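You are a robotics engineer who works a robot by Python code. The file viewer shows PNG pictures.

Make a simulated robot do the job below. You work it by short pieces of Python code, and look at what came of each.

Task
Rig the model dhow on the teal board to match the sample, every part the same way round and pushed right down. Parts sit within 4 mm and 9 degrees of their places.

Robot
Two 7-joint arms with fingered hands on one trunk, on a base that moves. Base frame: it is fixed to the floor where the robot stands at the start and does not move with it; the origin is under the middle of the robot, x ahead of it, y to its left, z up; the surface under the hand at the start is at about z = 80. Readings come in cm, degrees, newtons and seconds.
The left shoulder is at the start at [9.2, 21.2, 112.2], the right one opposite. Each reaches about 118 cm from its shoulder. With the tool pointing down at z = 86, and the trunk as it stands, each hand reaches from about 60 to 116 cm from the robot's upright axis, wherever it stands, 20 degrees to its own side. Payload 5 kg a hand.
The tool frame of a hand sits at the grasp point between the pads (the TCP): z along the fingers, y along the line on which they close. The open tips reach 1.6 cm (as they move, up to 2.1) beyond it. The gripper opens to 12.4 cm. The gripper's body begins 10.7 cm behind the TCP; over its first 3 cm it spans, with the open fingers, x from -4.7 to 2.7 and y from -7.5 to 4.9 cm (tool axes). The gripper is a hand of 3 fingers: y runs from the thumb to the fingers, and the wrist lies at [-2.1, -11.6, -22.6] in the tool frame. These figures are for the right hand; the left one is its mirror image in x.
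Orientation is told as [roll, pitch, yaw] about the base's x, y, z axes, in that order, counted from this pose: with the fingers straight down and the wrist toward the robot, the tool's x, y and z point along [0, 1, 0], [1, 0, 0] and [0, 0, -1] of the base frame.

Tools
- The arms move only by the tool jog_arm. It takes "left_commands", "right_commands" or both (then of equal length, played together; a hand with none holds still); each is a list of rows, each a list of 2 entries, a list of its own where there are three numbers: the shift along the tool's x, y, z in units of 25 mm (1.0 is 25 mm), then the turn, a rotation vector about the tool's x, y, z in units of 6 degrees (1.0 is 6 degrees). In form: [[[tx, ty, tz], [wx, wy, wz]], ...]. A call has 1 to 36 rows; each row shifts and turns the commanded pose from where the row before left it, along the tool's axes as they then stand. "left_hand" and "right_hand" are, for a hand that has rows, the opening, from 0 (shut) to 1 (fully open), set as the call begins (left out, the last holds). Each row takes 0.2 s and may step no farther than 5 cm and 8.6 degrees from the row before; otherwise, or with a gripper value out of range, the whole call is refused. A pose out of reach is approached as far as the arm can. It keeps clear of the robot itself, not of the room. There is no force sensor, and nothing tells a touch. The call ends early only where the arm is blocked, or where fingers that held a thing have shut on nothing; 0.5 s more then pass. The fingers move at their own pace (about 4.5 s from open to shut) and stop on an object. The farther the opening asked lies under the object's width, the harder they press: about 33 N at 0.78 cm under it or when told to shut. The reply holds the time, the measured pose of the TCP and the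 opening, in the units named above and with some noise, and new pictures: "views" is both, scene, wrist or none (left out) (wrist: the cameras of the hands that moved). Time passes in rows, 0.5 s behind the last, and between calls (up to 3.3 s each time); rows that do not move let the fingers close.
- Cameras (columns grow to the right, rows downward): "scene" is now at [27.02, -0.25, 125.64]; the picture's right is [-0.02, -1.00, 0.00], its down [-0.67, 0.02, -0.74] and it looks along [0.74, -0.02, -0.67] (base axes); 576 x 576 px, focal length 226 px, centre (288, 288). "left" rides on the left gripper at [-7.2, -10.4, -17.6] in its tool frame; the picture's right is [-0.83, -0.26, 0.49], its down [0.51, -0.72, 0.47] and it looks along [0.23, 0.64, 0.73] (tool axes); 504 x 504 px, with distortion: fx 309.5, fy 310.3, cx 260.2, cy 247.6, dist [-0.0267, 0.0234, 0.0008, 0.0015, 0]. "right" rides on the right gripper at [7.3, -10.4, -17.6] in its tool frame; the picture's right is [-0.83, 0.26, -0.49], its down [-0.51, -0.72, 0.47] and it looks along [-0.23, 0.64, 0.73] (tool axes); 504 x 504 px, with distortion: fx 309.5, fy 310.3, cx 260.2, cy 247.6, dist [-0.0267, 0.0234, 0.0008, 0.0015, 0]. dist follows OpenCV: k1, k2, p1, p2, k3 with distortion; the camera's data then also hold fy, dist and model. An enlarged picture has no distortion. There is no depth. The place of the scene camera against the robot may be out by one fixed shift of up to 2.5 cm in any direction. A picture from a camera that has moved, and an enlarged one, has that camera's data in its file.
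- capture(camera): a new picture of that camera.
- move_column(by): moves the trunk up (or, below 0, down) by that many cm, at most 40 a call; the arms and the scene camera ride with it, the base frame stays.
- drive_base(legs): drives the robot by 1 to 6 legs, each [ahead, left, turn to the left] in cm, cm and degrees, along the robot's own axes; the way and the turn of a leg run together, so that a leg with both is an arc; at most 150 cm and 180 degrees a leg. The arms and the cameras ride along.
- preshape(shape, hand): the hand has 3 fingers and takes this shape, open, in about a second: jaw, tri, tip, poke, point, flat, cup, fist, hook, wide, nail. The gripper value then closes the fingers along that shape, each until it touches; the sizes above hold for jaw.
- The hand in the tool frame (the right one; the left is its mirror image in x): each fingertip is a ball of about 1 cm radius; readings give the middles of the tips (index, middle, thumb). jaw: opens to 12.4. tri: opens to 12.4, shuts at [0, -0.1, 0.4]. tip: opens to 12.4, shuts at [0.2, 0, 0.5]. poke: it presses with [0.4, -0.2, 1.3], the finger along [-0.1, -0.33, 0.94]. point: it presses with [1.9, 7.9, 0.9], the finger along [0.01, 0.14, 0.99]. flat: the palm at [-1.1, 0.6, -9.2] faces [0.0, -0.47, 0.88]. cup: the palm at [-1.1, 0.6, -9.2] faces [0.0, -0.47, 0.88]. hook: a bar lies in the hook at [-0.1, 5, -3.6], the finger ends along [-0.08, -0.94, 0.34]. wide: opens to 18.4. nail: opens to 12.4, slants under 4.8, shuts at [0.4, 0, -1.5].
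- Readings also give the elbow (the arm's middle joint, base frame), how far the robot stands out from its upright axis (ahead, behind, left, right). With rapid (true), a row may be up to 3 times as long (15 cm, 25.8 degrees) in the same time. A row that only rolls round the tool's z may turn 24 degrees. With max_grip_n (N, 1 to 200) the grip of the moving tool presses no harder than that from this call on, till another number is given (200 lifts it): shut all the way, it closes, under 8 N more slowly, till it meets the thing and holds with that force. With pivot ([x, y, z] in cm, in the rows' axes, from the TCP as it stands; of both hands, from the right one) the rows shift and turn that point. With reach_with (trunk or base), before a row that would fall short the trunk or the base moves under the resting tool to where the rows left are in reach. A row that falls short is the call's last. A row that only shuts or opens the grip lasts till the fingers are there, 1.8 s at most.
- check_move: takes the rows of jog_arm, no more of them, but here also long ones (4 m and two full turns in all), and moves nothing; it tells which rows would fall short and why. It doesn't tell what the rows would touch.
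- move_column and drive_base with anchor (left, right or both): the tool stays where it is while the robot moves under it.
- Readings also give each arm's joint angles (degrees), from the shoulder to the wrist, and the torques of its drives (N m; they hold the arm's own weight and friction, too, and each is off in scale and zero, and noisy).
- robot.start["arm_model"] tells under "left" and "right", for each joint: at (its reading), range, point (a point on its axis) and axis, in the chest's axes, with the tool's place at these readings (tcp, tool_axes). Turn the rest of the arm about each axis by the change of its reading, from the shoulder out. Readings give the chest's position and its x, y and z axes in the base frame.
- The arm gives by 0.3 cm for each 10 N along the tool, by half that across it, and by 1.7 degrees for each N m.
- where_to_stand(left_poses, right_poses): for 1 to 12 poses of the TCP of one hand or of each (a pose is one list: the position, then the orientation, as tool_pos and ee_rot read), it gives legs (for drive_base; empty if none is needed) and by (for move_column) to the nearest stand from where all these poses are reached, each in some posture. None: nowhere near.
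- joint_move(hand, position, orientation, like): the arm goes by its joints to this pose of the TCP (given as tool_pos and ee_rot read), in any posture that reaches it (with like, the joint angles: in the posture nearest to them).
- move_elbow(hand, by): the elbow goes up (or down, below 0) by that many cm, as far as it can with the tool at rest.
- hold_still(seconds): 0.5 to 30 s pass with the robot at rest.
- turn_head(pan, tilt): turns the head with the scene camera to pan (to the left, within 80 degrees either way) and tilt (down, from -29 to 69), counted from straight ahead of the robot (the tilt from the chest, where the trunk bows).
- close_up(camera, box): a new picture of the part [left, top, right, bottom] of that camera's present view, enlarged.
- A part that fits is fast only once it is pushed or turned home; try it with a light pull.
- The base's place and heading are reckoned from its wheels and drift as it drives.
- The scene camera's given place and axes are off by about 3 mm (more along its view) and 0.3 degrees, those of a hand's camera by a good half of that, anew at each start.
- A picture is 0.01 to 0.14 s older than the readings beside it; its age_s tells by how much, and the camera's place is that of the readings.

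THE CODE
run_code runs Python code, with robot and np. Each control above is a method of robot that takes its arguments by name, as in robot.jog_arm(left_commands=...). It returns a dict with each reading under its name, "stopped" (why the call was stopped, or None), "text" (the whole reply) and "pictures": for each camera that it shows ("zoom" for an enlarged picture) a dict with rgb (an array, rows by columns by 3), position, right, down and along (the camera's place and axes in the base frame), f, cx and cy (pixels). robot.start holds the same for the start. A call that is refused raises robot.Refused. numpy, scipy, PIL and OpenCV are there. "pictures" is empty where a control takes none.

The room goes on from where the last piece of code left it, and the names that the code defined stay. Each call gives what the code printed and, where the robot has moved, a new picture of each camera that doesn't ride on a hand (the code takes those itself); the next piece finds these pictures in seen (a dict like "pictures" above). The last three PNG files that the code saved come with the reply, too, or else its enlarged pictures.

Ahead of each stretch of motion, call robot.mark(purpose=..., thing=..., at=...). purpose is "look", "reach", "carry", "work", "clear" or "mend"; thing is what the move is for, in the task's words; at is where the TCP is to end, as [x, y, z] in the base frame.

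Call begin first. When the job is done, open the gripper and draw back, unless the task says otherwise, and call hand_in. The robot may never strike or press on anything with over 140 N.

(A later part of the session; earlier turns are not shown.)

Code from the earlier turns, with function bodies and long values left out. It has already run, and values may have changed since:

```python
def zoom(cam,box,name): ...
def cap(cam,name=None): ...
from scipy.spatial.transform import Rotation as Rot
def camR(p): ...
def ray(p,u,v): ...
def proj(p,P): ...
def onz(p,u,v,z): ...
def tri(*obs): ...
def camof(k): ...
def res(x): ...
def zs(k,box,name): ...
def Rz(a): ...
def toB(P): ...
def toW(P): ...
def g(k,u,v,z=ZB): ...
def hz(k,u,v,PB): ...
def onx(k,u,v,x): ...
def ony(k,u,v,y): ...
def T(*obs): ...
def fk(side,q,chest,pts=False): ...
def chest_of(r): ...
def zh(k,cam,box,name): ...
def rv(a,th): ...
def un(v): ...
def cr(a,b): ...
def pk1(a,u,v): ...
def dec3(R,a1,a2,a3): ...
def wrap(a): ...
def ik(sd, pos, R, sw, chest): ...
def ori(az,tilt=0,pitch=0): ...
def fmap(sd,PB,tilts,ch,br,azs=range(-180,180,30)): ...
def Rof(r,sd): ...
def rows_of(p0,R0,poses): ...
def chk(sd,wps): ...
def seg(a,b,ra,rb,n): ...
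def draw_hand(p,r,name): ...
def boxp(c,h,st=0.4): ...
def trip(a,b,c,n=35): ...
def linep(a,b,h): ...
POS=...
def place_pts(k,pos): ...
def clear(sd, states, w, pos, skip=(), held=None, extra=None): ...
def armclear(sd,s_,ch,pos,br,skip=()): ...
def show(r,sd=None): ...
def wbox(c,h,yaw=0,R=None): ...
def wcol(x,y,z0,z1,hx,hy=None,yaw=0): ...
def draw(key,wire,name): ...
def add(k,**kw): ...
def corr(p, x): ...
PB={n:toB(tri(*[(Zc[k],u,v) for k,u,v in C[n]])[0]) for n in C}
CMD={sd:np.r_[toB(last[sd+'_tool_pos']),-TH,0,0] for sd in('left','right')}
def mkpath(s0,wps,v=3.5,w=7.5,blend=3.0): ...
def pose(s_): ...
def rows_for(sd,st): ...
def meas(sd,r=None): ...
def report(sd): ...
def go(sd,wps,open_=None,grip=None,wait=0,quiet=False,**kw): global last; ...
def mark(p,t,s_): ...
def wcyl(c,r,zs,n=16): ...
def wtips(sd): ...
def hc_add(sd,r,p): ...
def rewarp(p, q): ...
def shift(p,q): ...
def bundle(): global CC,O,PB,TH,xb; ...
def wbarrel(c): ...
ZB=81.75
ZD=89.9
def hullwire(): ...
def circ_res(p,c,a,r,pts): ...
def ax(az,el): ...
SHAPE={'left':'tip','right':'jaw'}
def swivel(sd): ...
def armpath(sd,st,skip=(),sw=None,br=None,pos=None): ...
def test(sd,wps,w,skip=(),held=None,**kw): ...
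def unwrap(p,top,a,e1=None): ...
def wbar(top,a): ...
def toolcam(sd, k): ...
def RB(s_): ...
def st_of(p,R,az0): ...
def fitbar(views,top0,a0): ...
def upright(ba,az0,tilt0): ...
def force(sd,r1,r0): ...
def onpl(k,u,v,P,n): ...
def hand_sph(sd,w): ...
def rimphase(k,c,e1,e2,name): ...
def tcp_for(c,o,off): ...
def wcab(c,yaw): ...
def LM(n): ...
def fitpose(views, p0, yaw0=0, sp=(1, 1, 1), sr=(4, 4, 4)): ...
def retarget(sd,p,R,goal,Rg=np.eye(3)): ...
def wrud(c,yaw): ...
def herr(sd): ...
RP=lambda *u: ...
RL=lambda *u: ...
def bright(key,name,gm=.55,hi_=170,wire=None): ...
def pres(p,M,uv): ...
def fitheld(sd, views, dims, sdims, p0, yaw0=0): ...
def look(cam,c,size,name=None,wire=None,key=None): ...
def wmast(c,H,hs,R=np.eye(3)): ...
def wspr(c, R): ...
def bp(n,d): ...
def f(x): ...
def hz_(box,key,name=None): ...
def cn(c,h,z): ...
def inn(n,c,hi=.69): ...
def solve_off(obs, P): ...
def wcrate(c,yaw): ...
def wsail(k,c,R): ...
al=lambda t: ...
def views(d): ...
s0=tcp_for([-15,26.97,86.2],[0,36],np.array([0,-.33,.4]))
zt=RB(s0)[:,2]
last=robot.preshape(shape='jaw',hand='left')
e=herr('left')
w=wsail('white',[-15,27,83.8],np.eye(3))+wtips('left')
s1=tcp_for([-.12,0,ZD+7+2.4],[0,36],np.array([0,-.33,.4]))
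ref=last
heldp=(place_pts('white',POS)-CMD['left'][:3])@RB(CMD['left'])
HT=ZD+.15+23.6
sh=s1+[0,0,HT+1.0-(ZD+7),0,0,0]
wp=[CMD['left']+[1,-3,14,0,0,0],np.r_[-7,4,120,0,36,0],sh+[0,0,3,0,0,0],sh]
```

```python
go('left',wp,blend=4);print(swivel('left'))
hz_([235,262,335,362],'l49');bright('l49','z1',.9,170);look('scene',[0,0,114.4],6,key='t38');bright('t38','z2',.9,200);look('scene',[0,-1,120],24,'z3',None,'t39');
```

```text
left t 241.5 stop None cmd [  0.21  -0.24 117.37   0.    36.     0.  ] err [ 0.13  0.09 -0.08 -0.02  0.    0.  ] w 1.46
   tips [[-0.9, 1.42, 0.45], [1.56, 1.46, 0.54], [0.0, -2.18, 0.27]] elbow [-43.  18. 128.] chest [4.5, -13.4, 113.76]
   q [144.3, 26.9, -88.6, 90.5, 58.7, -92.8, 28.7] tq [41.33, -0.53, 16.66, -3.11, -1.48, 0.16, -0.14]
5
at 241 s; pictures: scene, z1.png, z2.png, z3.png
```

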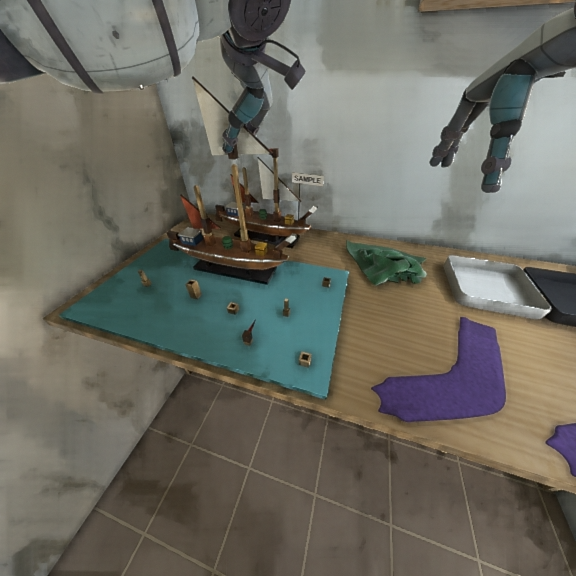

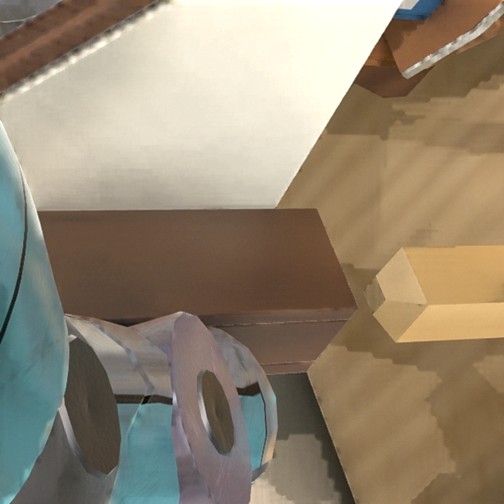

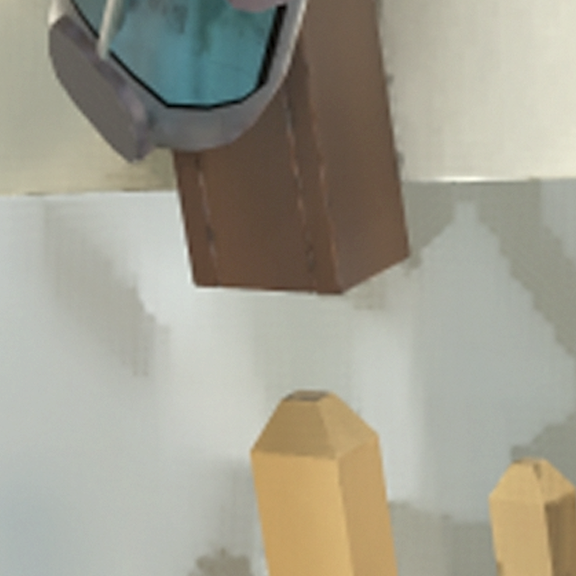

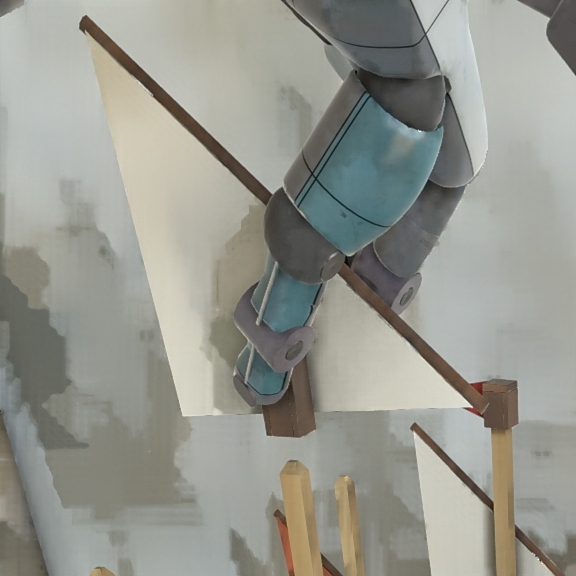

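```python
d=solve_off([('l49',[(316,208),(307,373)],[(403,247),(395,342)]),('t38',[(195,286),(410,257)],[(250,452),(379,436)])],[0,0,113.8])
mt,_=T(('l49',399,294.5),('t38',314.5,444));print(mt,_)
h=.85
p,R=fitpose([('l49',[(cn('FF',h,0),(316,208)),(cn('NA',h,0),(307,373)),(cn('NF',h,0),(358,308)),((cn('FF',h,0),cn('FF',h,4)),(40,211))],[(mt,(399,294.5))]),
('t38',[(cn('NA',h,0),(195,286)),(cn('NF',h,0),(340,294)),(cn('FF',h,0),(410,257)),((cn('FF',h,0),cn('FF',h,4)),(377,0))],[(mt,(314.5,444))]),
('t39',[((1.15,7.1,13.8),(83,22)),((1.15,-8.9,1.3),(484,406))],[])],mt+[0,0,1.7])
mb=np.array([0,0,ZD+1.8]);ma=un(mt-mb);Rm=Rot.from_rotvec(np.cross([0,0,1],ma)).as_matrix()
p=mt-d;sA=retarget('left',p,R,mt,Rm);al=lambda t:sA+np.r_[ma*t,0,0,0];print(sA);ref=last
assert np.abs(d[:2]).max()<.5 and np.abs(sA[3:]-CMD['left'][3:]).max()<4
go('left',[al(.9),al(-2.5)],v=.8,blend=.2);print('F',force('left',last,ref))
hz_([235,262,335,362],'l49');bright('l49','z1',.9,170);look('scene',[0,0,112],10,'z2',None,'t38');
POS['white']=(mt-2.5*ma,0);heldp=(place_pts('white',POS)-CMD['left'][:3])@RB(CMD['left']);tz=ZD+7.0-mt[2]
test('left',[al(tz)],1.8,['white'],held=heldp)
```

```text
move [-0.01  0.15 -1.63] res [ 0.09 -0.07 -0.06 -0.04]
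[ -0.15  -0.17 112.95] [0.04, 0.04]
pos [ -0.1   -0.29 114.57] rot [-0.84 -0.35  0.31] +- [0.05 0.04 0.03 0.34 0.53 0.84] cam [ 0.04  0.05 -0.09  0.02  0.04  0.02  0.04 -0.03 -0.07] max res 2.3
[  0.2   -0.15 115.75  -0.3   37.29  -0.05]
left t 243.4 stop None cmd [  0.22  -0.13 113.25  -0.3   37.29  -0.05] err [ 0.24  0.08 -0.11 -0.22  0.11 -0.15] w 1.51
   tips [[-0.86, 1.36, 0.52], [1.48, 1.37, 0.5], [0.0, -2.18, 0.27]] elbow [-43.  18. 127.] chest [4.47, -13.4, 113.8]
   q [142.3, 27.6, -90.9, 93.4, 55.9, -91.4, 31.2] tq [41.56, -0.9, 16.86, -3.53, -1.5, 0.27, -0.18]
F [-0.3  0.2 -0.2]
7 rows; every row is in reach {'held-hull': 3.5, 'held-bowsprit': 3.8, 'main': -0.0, 'held-main': 0.0, 'held-red': 3.8} 
   arm ('swivel', (7, 7, 7, 7), array([134.,  29., -96.,  98.,  48., -88.,  39.]), array([-42.,  20., 120.]), {})
at 243 s; pictures: scene, z1.png, z2.png
```

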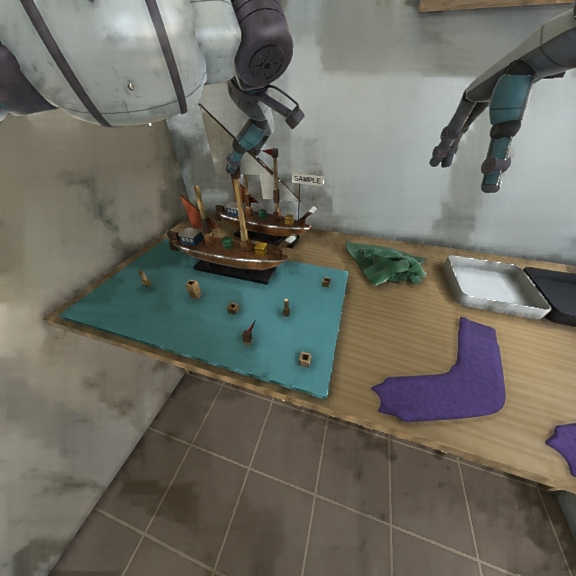

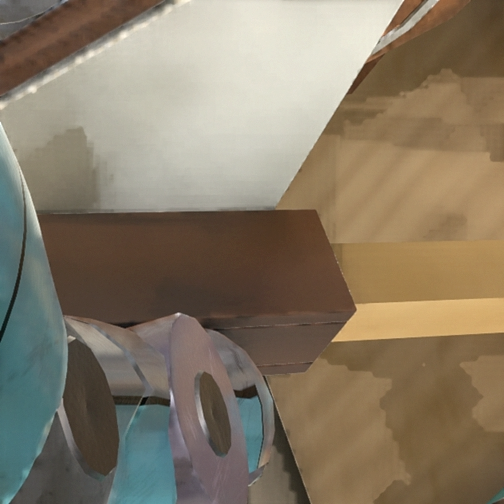

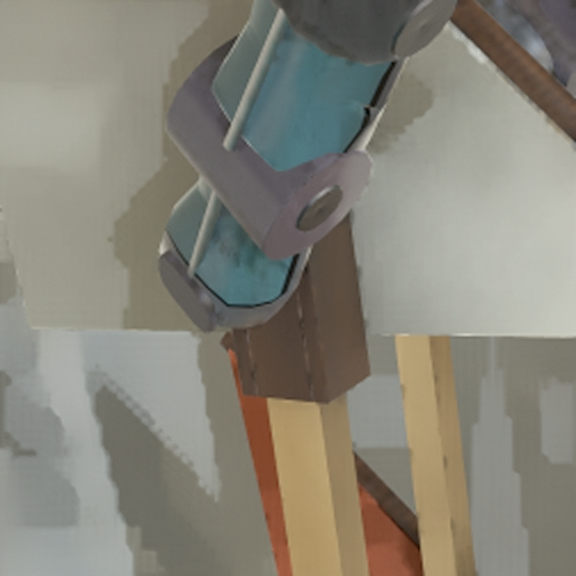

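```python
mark('work','white sail',al(tz))
go('left',[al(tz+.8)],v=2);F=force('left',last,ref);print('F',F)
assert abs(F[2])<4 and abs(meas('left')[2]-CMD['left'][2])<.35
ref=last
go('left',[al(tz-.25)],v=.8);print('F',force('left',last,ref))
hz_([235,262,335,362],'l49');bright('l49','z1',.9,170)
POS['white']=([0,0,ZD+7],0)
look('scene',[-24,-11,83.8],8,key='t43');bright('t43','z2',.9,200);look('scene',[0,0,98],24,'z3');
```

```text
left t 245.6 stop None cmd [  0.31  -0.03 100.5   -0.3   37.29  -0.05] err [ 0.29 -0.1  -0.21 -0.22  0.11 -0.15] w 1.51
   tips [[-0.86, 1.36, 0.52], [1.48, 1.37, 0.5], [0.0, -2.18, 0.27]] elbow [-42.  20. 120.] chest [4.54, -13.31, 113.5]
   q [135.2, 28.9, -95.9, 97.8, 48.6, -87.5, 38.7] tq [42.43, 0.05, 18.22, -1.95, -1.57, 0.03, -0.08]
F [ 1.6  0.9 -2.5]
left t 246.5 stop None cmd [ 0.31 -0.02 99.45 -0.3  37.29 -0.05] err [ 0.15 -0.1   0.1  -0.22  0.11 -0.15] w 1.51
   tips [[-0.81, 1.26, 0.43], [1.48, 1.37, 0.5], [0.11, -2.3, 0.26]] elbow [-42.  20. 120.] chest [4.45, -13.49, 113.68]
   q [134.5, 28.9, -96.0, 97.9, 47.9, -87.3, 39.0] tq [39.06, -0.91, 15.85, -1.28, -0.94, 0.03, -0.07]
F [ 0.2 -0.1  3.9]
at 247 s; pictures: scene, z1.png, z2.png, z3.png
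```

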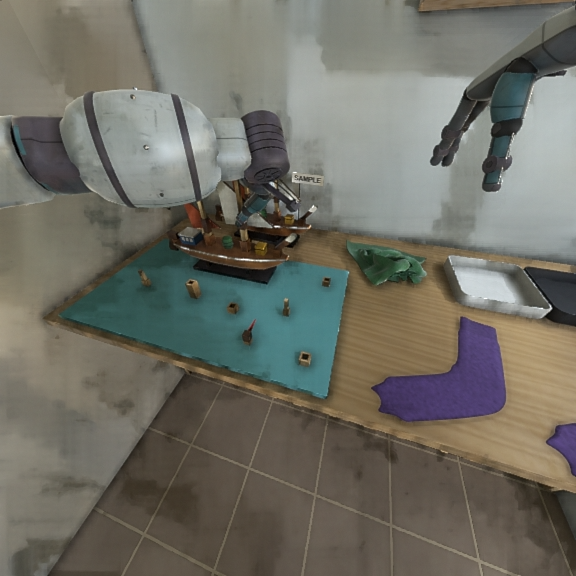

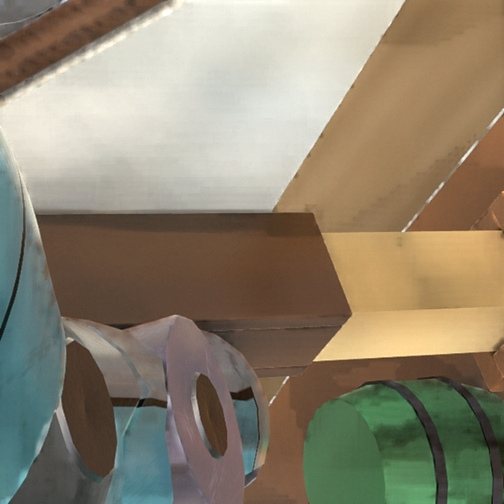

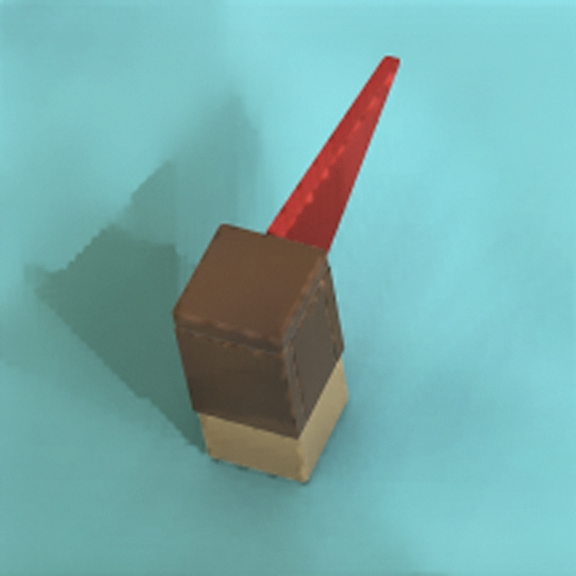

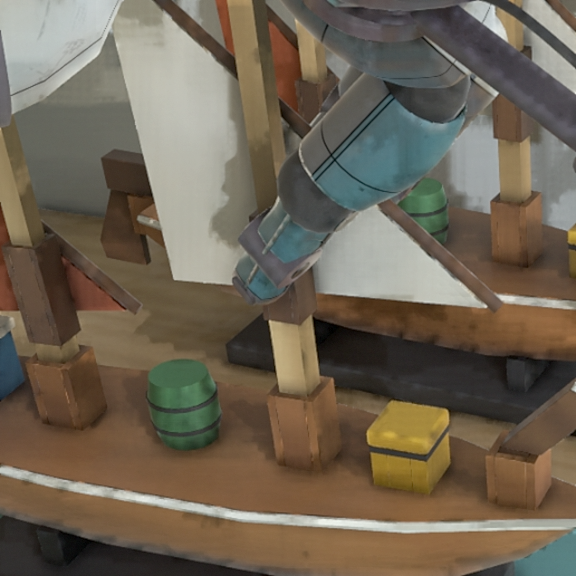

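```python
print(g('t43',208,459,ZB),g('t43',305,484,ZB),T(('t43',172,313),('h3',66,289)),T(('t43',329,251),('h3',177,226)),T(('t43',299,439),('h3',149,374)))
zt=RB(CMD['left'])[:,2];s_=al(tz+.1);wp=[s_-np.r_[zt*10,0,0,0],[-10,-9,109,-25,28,0]]
mark('clear','white sail',wp[-1])
go('left',[s_],open_=4.6,v=.8,wait=5,quiet=True)
test('left',wp,4.6,[],blend=2.5)
go('left',wp,blend=2.5,quiet=True)
FT_=np.array([-.17,-.2,.42]);s0=tcp_for([-25,-11,84.05],[-90,20],FT_);zt=RB(s0)[:,2]
mark('reach','pennant',s0)
last=robot.preshape(shape='tip',hand='left');SHAPE['left']='tip'
wp=[s0-np.r_[zt*12,0,0,0],s0-np.r_[zt*3,0,0,0]];test('left',wp,11,[],blend=4)
go('left',wp,open_=4.2,blend=4,wait=2);e=herr('left')
def wflag(c,R): V=[np.array(c)+R@v for v in([0,.85,2.2],[0,4.6,1.9],[0,.85,.3])];return wbox(np.array(c)+R@[0,0,1.1],[.85,.85,1.1],R=R)+[(V[0],V[1]),(V[1],V[2])]
w=wflag([-25,-11,82.85],Rz(-90))+wtips('left')
look('left',[-25,-11,85],8,'z1',w,'l48');look('scene',[-24.5,-11,85.5],11,'z2',w,'t37');
```

```text
[-25.83 -10.31  81.75] [-25.8  -11.85  81.75] (array([-25.82, -10.2 ,  85.07]), [0.11, 0.11]) (array([-24.  , -11.81,  84.99]), [0.01, 0.01]) (array([-25.7 , -11.83,  82.71]), [0.02, 0.02])
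9 rows; every row is in reach {'main': 1.4, 'white': 1.1} 
   arm ('swivel', (7, 7, 7, 7), array([145.,  38., -92., 115.,  67., -76.,  29.]), array([-50.,  24., 126.]), {})
14 rows; every row is in reach {} 
   arm ('swivel', (1, 1, 1, 1), array([122.,  58., -92., 128.,  99., -48., -50.]), array([-62.,  33., 111.]), {})
left t 254.5 stop None cmd [-26.01 -11.2   87.32 -90.    20.     0.  ] err [ 0.21  0.02 -0.17 -0.02  0.    0.  ] w 4.28
   tips [[-0.18, 3.12, 0.44], [1.35, -0.43, -5.67], [-0.02, -3.14, 0.4]] elbow [-62.  32. 109.] chest [4.51, -13.46, 113.78]
   q [115.5, 57.6, -85.0, 127.4, 97.0, -51.1, -49.7] tq [29.07, 3.76, 15.58, 2.45, 0.42, 1.05, -0.19]
hand error [ 0.3  -0.13 -0.06] [ 0.21  0.02 -0.17]
at 255 s; pictures: scene, z1.png, z2.png
```

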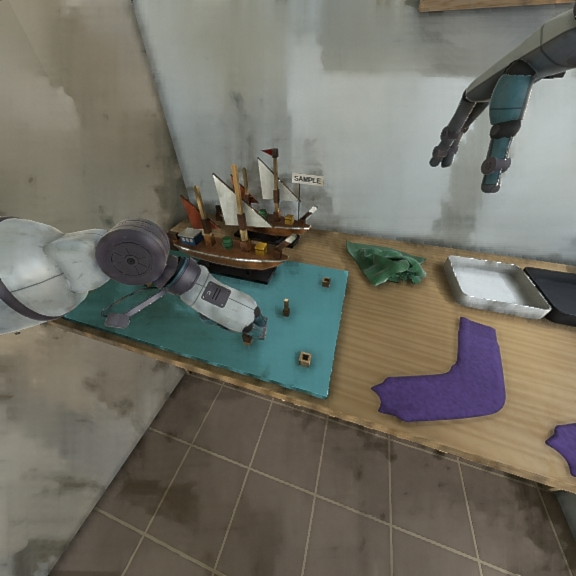

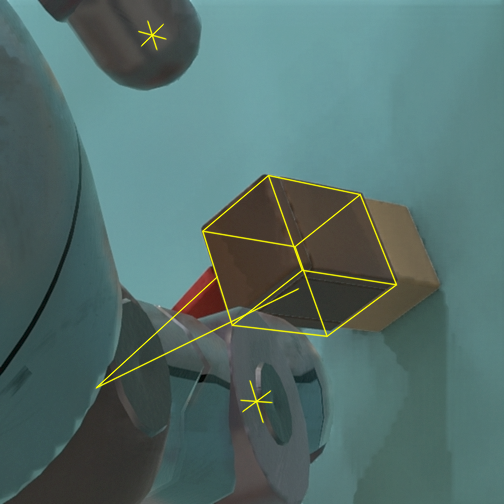

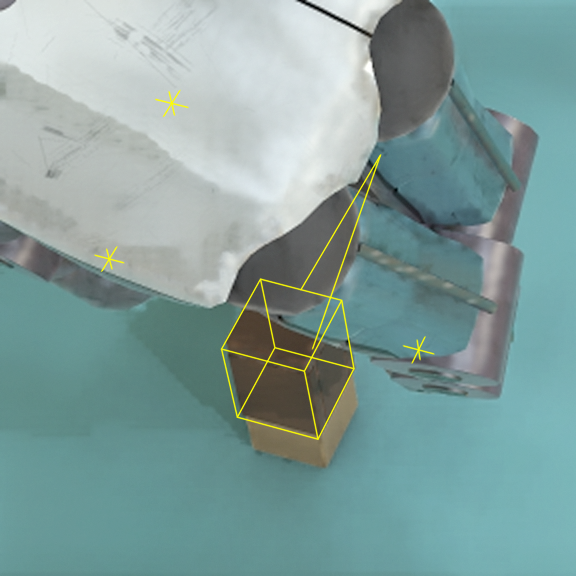

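```python
e[3:]=0
go('left',[s0-e+[0,0,-.05,0,0,0]],v=2.5,open_=3.3,quiet=True)
go('left',[],open_=0,grip=9,wait=4)
hz_([235,275,315,355],'m0','z1')
assert 0.8<last['left_width']<2
s1=tcp_for([-.3,-.1,113.55-1.9+1.15],[0,20],FT_);mark('carry','pennant',s1)
go('left',[CMD['left']+[0,0,2.6,0,0,0]],v=1.1)
hz_([235,275,315,355],'m1','z2');look('scene',[-24.5,-11,85.5],11,'z3',None,'t37');
POS['flag']=([-25,-11,85.45],-90);heldp=(place_pts('flag',POS)-CMD['left'][:3])@RB(CMD['left'])
wp=[CMD['left']+[1,0,12,15,0,0],np.r_[-8,-3,119,-5,20,0],s1+[0,0,6,0,0,0],s1+[0,0,2.9,0,0,0]]
test('left',wp,1.6,['flag'],held=heldp,blend=4)
```

```text
left t 258.2 stop None cmd [-25.24 -11.15  84.57 -90.    20.     0.  ] err [ 0.27 -0.03 -0.2  -0.02  0.1   0.  ] w 1.11
   tips [[-0.3, 1.24, 0.5], [1.35, -0.45, -6.96], [0.01, -1.85, 0.3]] elbow [-62.  32. 107.] chest [4.5, -13.45, 113.78]
   q [113.0, 56.9, -85.7, 125.9, 95.0, -49.7, -51.0] tq [28.48, 4.34, 15.14, 2.35, 0.4, 0.89, -0.23]
left t 259.7 stop None cmd [-25.24 -11.15  87.17 -90.    20.     0.  ] err [ 0.09  0.05 -0.15 -0.02  0.1   0.  ] w 1.11
   tips [[-0.33, 1.34, 0.56], [1.26, -0.33, -7.16], [-0.02, -1.88, 0.32]] elbow [-61.  33. 109.] chest [4.51, -13.45, 113.78]
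   q [115.5, 57.1, -85.0, 126.4, 97.2, -51.2, -50.2] tq [28.51, 2.21, 15.59, 1.9, 0.47, 0.91, -0.22]
18 rows; every row is in reach {'main': 1.4, 'held-main': 1.0} 
   arm ('swivel', (-3, -3, -3, -3), array([140.,  31., -81.,  90.,  66., -88.,  32.]), array([-45.,  21., 125.]), {})
at 260 s; pictures: scene, z1.png, z2.png, z3.png
```

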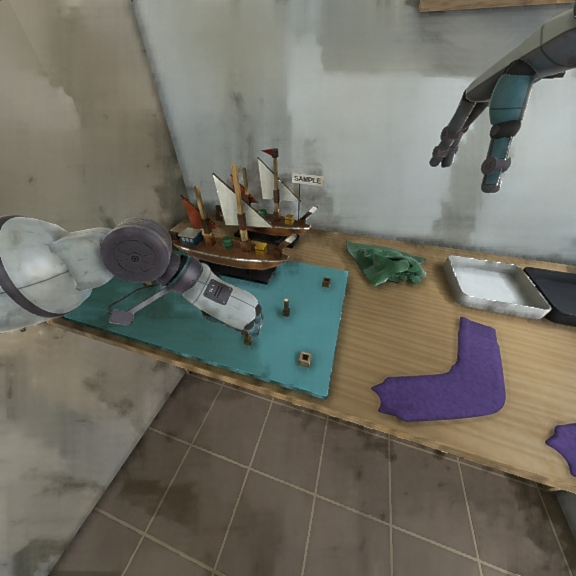

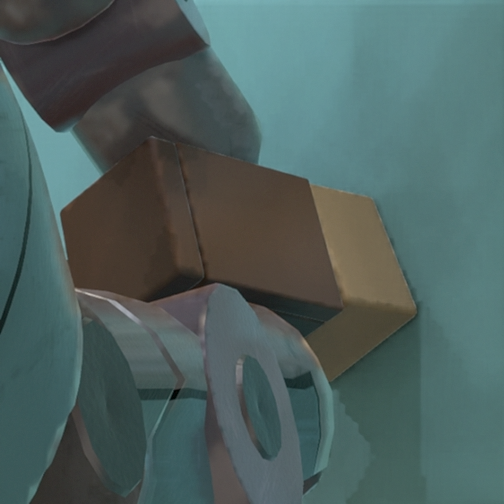

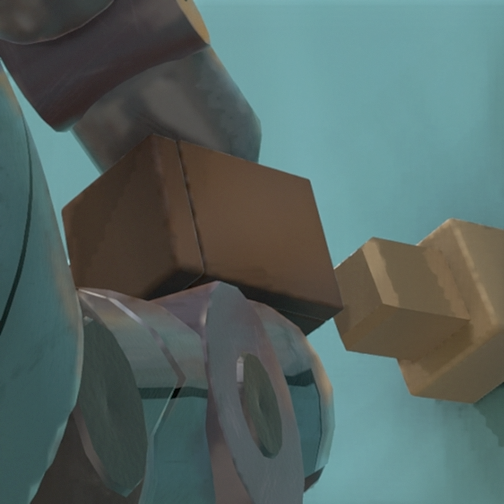

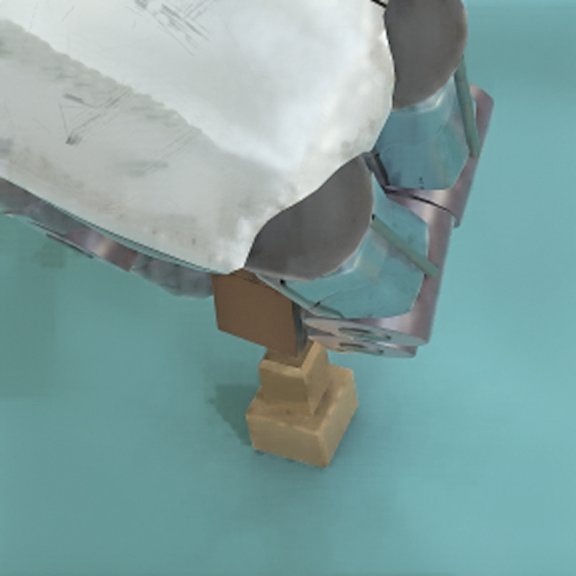

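```python
go('left',wp,blend=4);print(swivel('left'))
hz_([235,275,315,355],'l49');bright('l49','z1',.9,170);look('scene',[0,0,114.4],6,key='t38');bright('t38','z2',.9,200);look('scene',[0,-2.5,114],18,'z3',None,'t39');
```

```text
left t 263.7 stop None cmd [ -0.1   -0.08 116.15   0.    20.     0.  ] err [ 0.18 -0.04 -0.04 -0.22 -0.1  -0.1 ] w 1.17
   tips [[-0.33, 1.34, 0.56], [1.26, -0.33, -7.16], [-0.05, -1.86, 0.35]] elbow [-45.  21. 127.] chest [4.53, -13.46, 113.76]
   q [143.5, 31.4, -86.9, 89.6, 69.3, -85.0, 32.8] tq [40.85, -1.41, 17.47, -3.05, -1.11, 0.63, -0.16]
2
at 264 s; pictures: scene, z1.png, z2.png, z3.png
```

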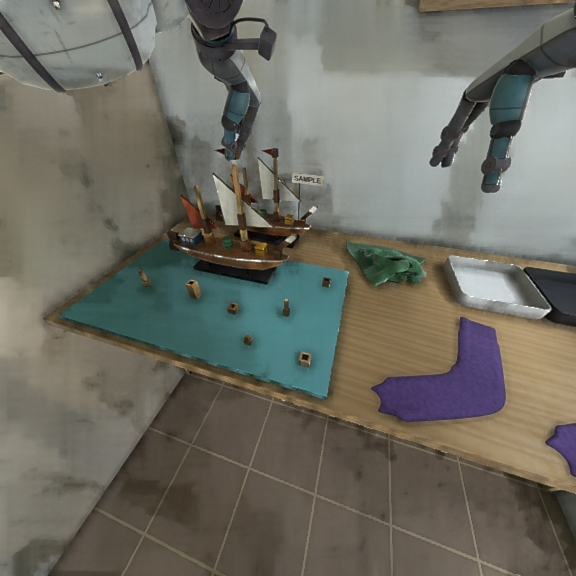

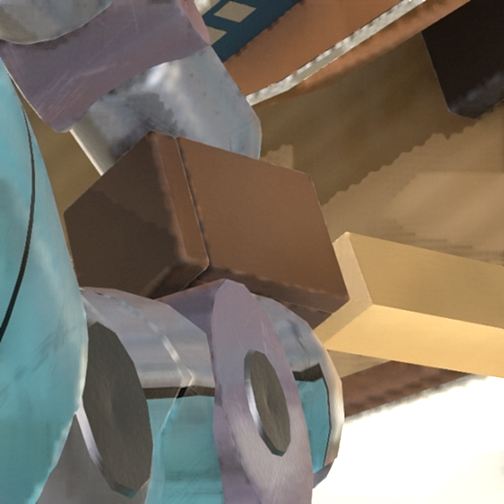

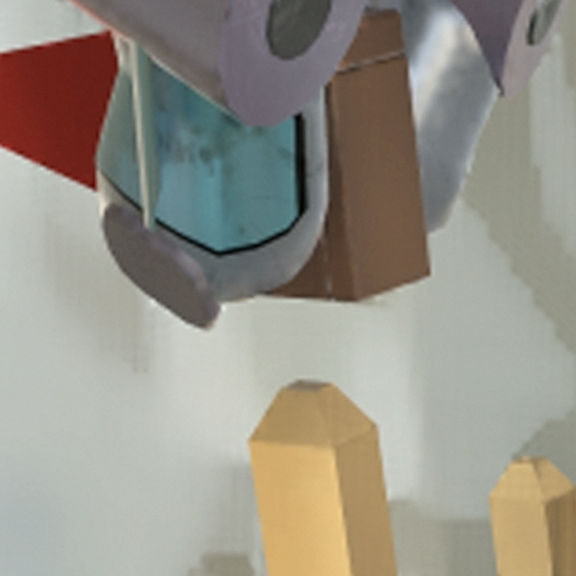

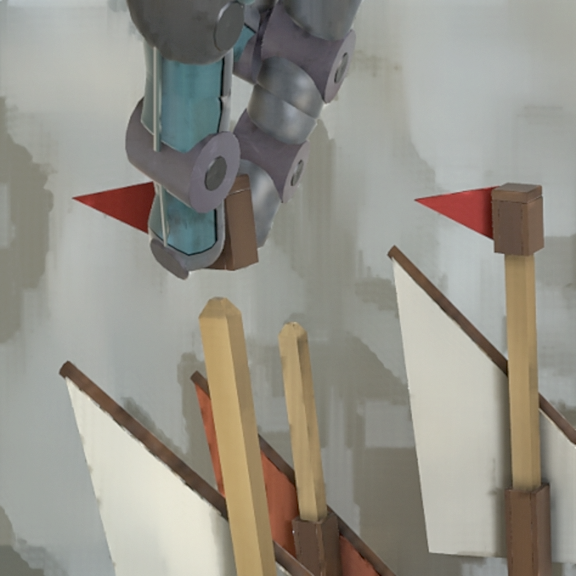

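```python
mt=np.mean([T(('l49',348,233),('t38',378,425))[0],T(('l49',327,344),('t38',248,440))[0]],0);print(mt)
def views(d):
    h,zs_,H,m=d;M=lambda c:mt+cn(c,m,0)
    return [('t39','l49',[((0,4.6,1.8),(72,198))],[]),
    ('t38','l49',[(cn('NF',h,0),(356,302)),(cn('FF',h,0),(431,274)),(cn('FF',h,zs_),(404,52)),(cn('FF',h,H),(399,12))],[(M('NA'),(248,440)),(M('NF'),(336,444)),(M('FF'),(378,425))]),
    ('l49','l49',[(cn('FF',h,0),(308,173)),(cn('NF',h,0),(350,301)),(cn('FF',h,zs_),(176,135)),(cn('NF',h,zs_),(209,268)),(cn('FF',h,H),(152,129)),(cn('FA',h,H),(64,214))],[(M('FF'),(348,233)),(M('NF'),(373,305)),(M('NA'),(327,344))])][1:]
p,R=fitheld('left',views,[.85,2,2.35,.5],[.02,.1,.1,.01],mt+[0,0,1.6])
sA=retarget('left',p,R,mt,Rm);al=lambda t:sA+np.r_[ma*t,0,0,0];print(sA);ref=last
assert np.abs((p-mt)[:2]).max()<.6 and np.abs(sA[3:]-CMD['left'][3:]).max()<9
go('left',[al(.9),al(-.6)],v=.6,w=3,blend=.2);print('F',force('left',last,ref))
hz_([235,275,315,355],'l50');bright('l50','z1',.9,170);look('scene',[0,0,113.2],7,'z2',None,'t44');
```

```text
[  0.15   0.   112.98]
pos [ -0.19  -0.51 114.48] rot [-1.39  3.39 -0.36] +- [0.04 0.03 0.02 0.59 0.56 0.6 ] dims [0.84 1.99 2.32 0.49] cam [-0.02  0.01  0.04  0.06  0.07 -0.08] max res 3.2 30 rms 0.73
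[  0.13   0.38 114.67   0.29  21.83  -3.8 ]
left t 265.3 stop None cmd [  0.13   0.38 114.07   0.29  21.83  -3.8 ] err [ 0.23 -0.   -0.19 -0.11 -0.03 -0.1 ] w 1.11
   tips [[-0.28, 1.31, 0.45], [1.26, -0.33, -7.16], [-0.13, -1.85, 0.37]] elbow [-46.  21. 126.] chest [4.52, -13.45, 113.79]
   q [142.8, 33.1, -88.9, 93.8, 64.2, -82.3, 36.7] tq [39.96, -1.47, 17.04, -2.86, -1.24, 0.53, -0.17]
F [-0.5 -0.7  0.6]
at 265 s; pictures: scene, z1.png, z2.png
```

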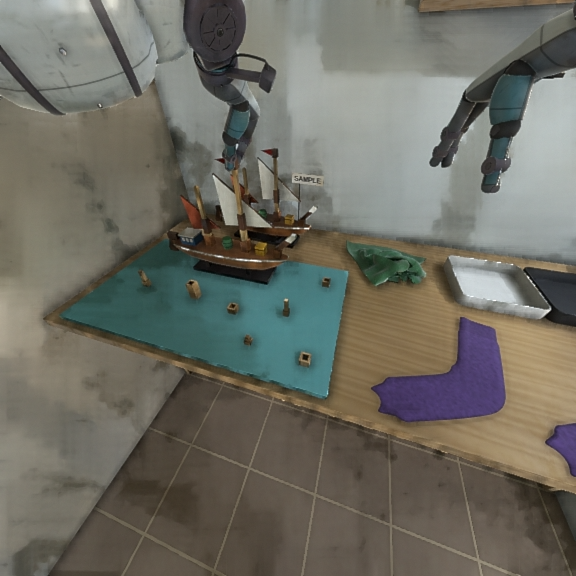

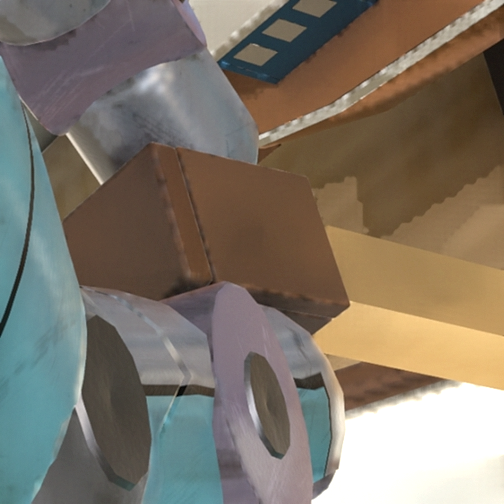

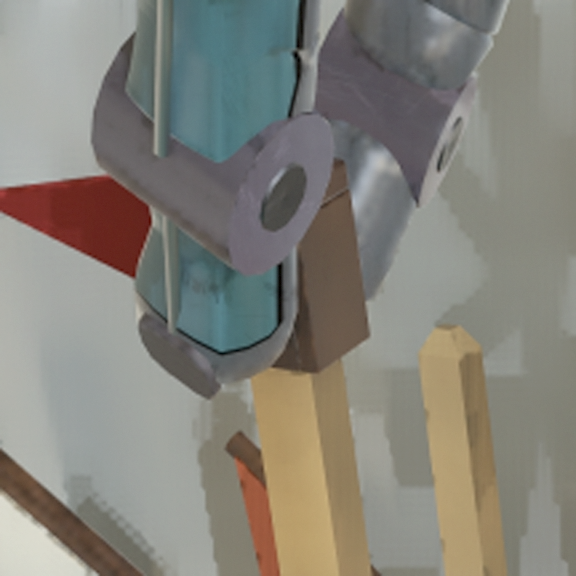

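```python
mark('work','pennant',al(-1.4));ref=last
go('left',[al(-1.65)],v=.7);F=force('left',last,ref);print('F',F)
POS['flag']=([0,0,111.6],0)
wp=[al(-1.3)+[0,-1.5,6.5,0,0,0],[-14,16,124,5,10,0]]
mark('clear','pennant',wp[-1])
go('left',[al(-1.3)],open_=4.4,v=.8,wait=5,quiet=True)
test('left',wp,4.4,[],blend=2.5);test('left',wp,12,[],blend=2.5)
look('scene',[0,0,113],10,'z1',None,'t44');
```

```text
left t 266.4 stop None cmd [  0.14   0.39 113.02   0.29  21.83  -3.8 ] err [ 0.12 -0.14 -0.1  -0.11 -0.03 -0.1 ] w 1.11
   tips [[-0.28, 1.31, 0.45], [1.26, -0.33, -7.16], [-0.07, -1.92, 0.39]] elbow [-46.  22. 126.] chest [4.5, -13.45, 113.79]
   q [142.0, 33.3, -89.1, 94.4, 63.4, -82.0, 37.2] tq [39.42, -2.14, 16.96, -3.08, -1.03, 0.35, -0.17]
F [0.9 0.1 0.5]
11 rows; every row is in reach {'main': 1.5, 'flag': 1.1} 
   arm ('swivel', (3, 3, 3, 3), array([-16., 127.,  78.,  96.,  90., -79.,  27.]), array([-64.,  29., 132.]), {})
11 rows; every row is in reach {} 
   arm ('swivel', (3, 3, 3, 3), array([-16., 127.,  78.,  96.,  90., -79.,  27.]), array([-64.,  29., 132.]), {})
at 268 s; pictures: scene, z1.png
```

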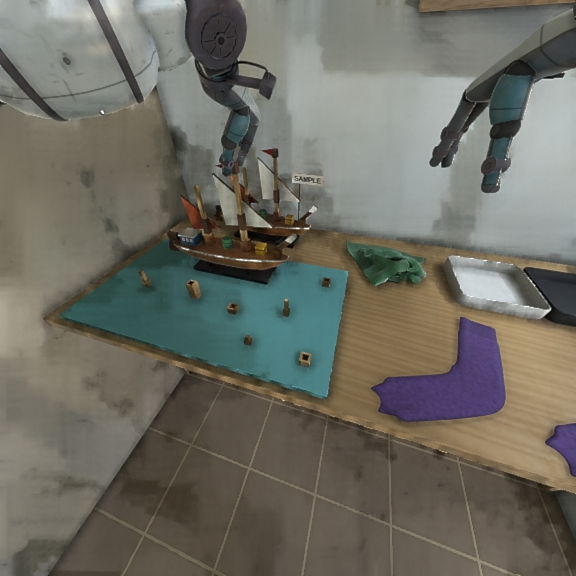

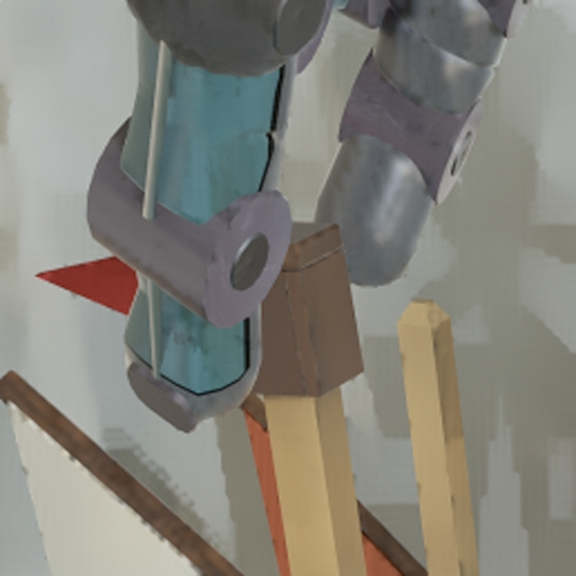

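```python
print('cap bottom',hz('t44',317,396,[-.84,-.84,0]),'seam',hz('t44',343,246,[.84,-.84,0]),'mast top before',hz('t38',311,385,[0,0,0]))
print('reference tip now/before',hz('t44',424,302,PB['smiz']),hz('t38',529,459,PB['smiz']))
look('scene',[24.3,-1.5,101],26,'z1',None,'t45');look('scene',[0,0,102],26,'z2',None,'t46');
```

```text
cap bottom [ -0.9   -0.74 111.52] seam [  0.78  -0.73 113.51] mast top before [  0.04  -0.08 113.48]
reference tip now/before [ 25.75  10.64 105.84] [ 25.73  10.68 105.89]
at 268 s; pictures: z1.png, z2.png
```

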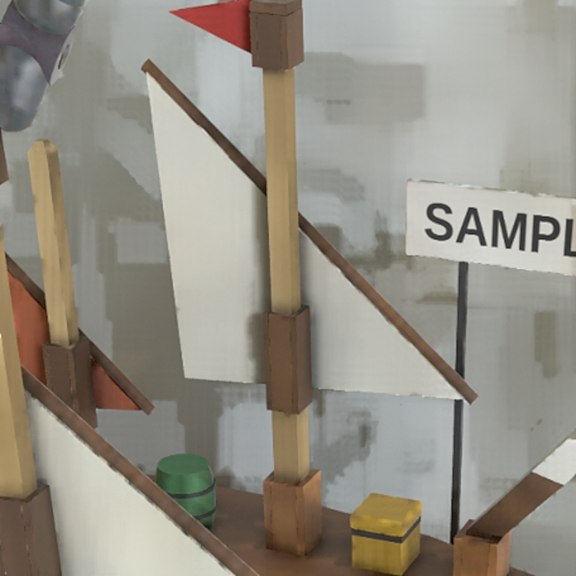

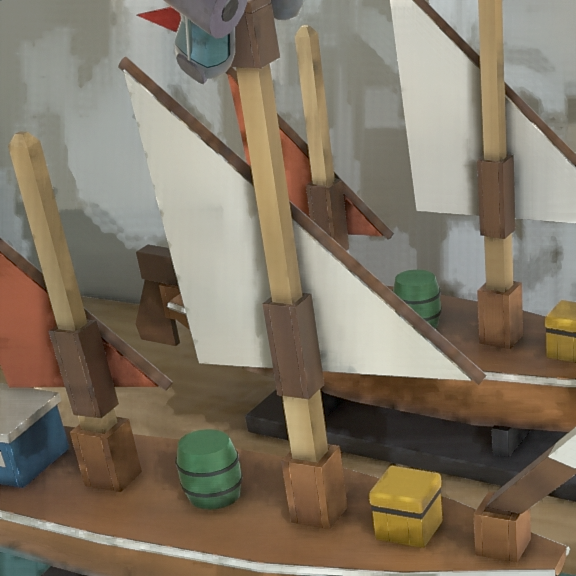

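```python
wp=[CMD['left']+[0,-1.5,6.5,0,0,0],[-16,12,121,5,5,0]]
mark('clear','pennant',wp[-1]);test('left',wp,12,[],blend=2.5)
go('left',wp,open_=12.4,blend=2.5,wait=3)
look('scene',[4,5,99],54,'z1',None,'f1');look('scene',[0,19,94],22,'z2',None,'f2');cap('left','z3');
```

```text
11 rows; every row is in reach {'flag': 3.9} 
   arm ('swivel', (3, 3, 3, 3), array([-17., 125.,  78., 103.,  91., -76.,  34.]), array([-66.,  30., 131.]), {})
left t 270.9 stop None cmd [-16.  12. 121.   5.   5.   0.] err [ 0.23 -0.07 -0.15 -0.12  0.2  -0.1 ] w 11.92
   tips [[-0.02, 6.89, 0.43], [1.32, -0.39, -5.68], [0.02, -7.43, 0.2]] elbow [-62.  31. 124.] chest [4.52, -13.45, 113.76]
   q [145.2, 54.9, -78.7, 102.9, 83.3, -87.2, 33.2] tq [31.94, -8.44, 15.66, -4.04, -0.68, 0.73, -0.18]
at 271 s; pictures: scene, z1.png, z2.png, z3.png
```

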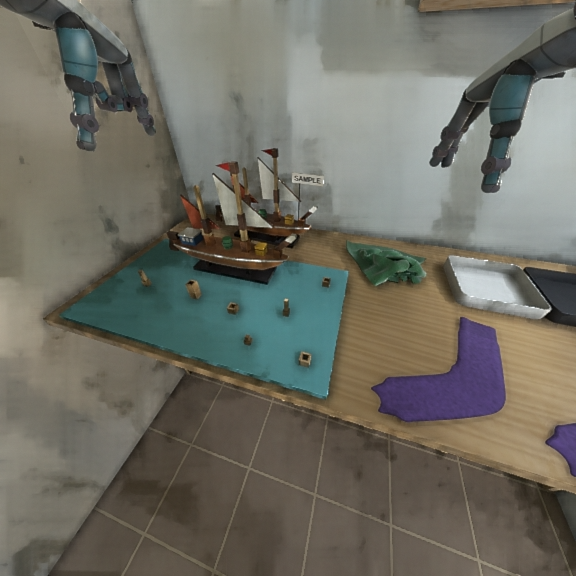

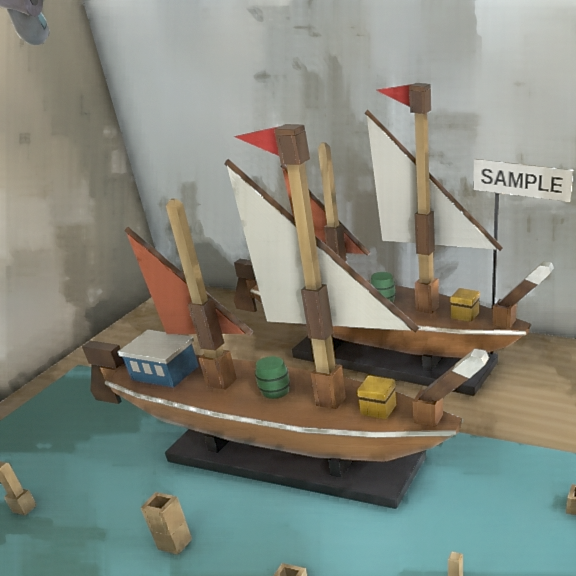

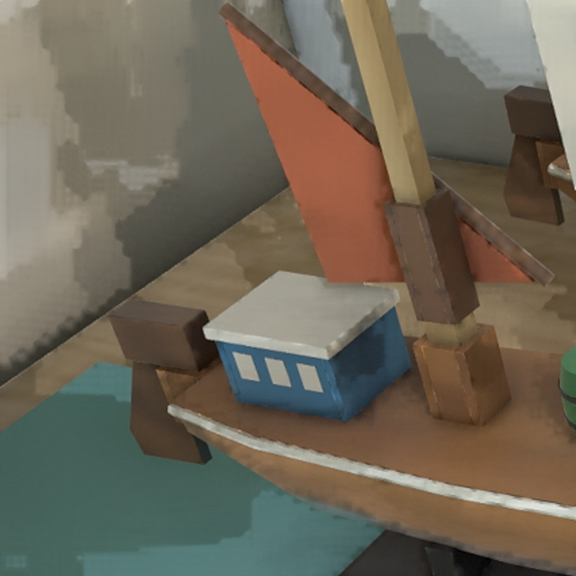

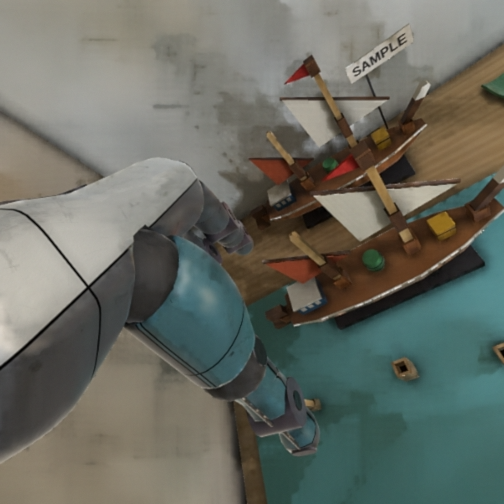

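```python
w=wcol(0,0,111.52,113.85,.84)+wcol(0,0,ZD+7,ZD+11.4,.85)+wcol(0,0,ZD,ZD+3.57,1.09)+wcol(0,12,ZD,ZD+3.18,1.09)+wcol(0,12,ZD+4,ZD+8.4,.85)+wcol(0,12,105.5,107,.5)+wcrate([0,-5,ZD],0)
look('left',[0,0,103],18,'z1',w,'f3');look('scene',[0,0,102],26,'z2',w,'f4');look('left',[0,17,97],22,'z3',w+wcab([0,18.5,ZD],0)+wbox(np.array([0,25.65,ZD+1]),[.73,1.74,1]),'f5');
```

```text
at 271 s; pictures: z1.png, z2.png, z3.png
```

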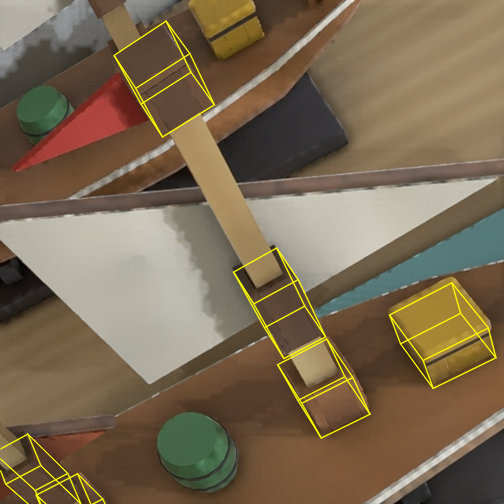

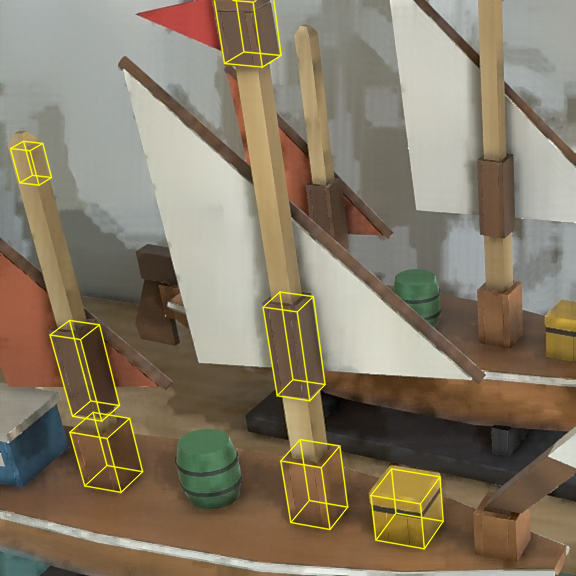

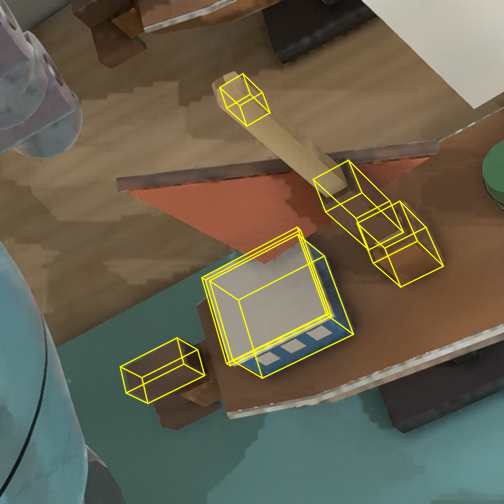

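Request:
hand_in()

```text
Handed in.
```

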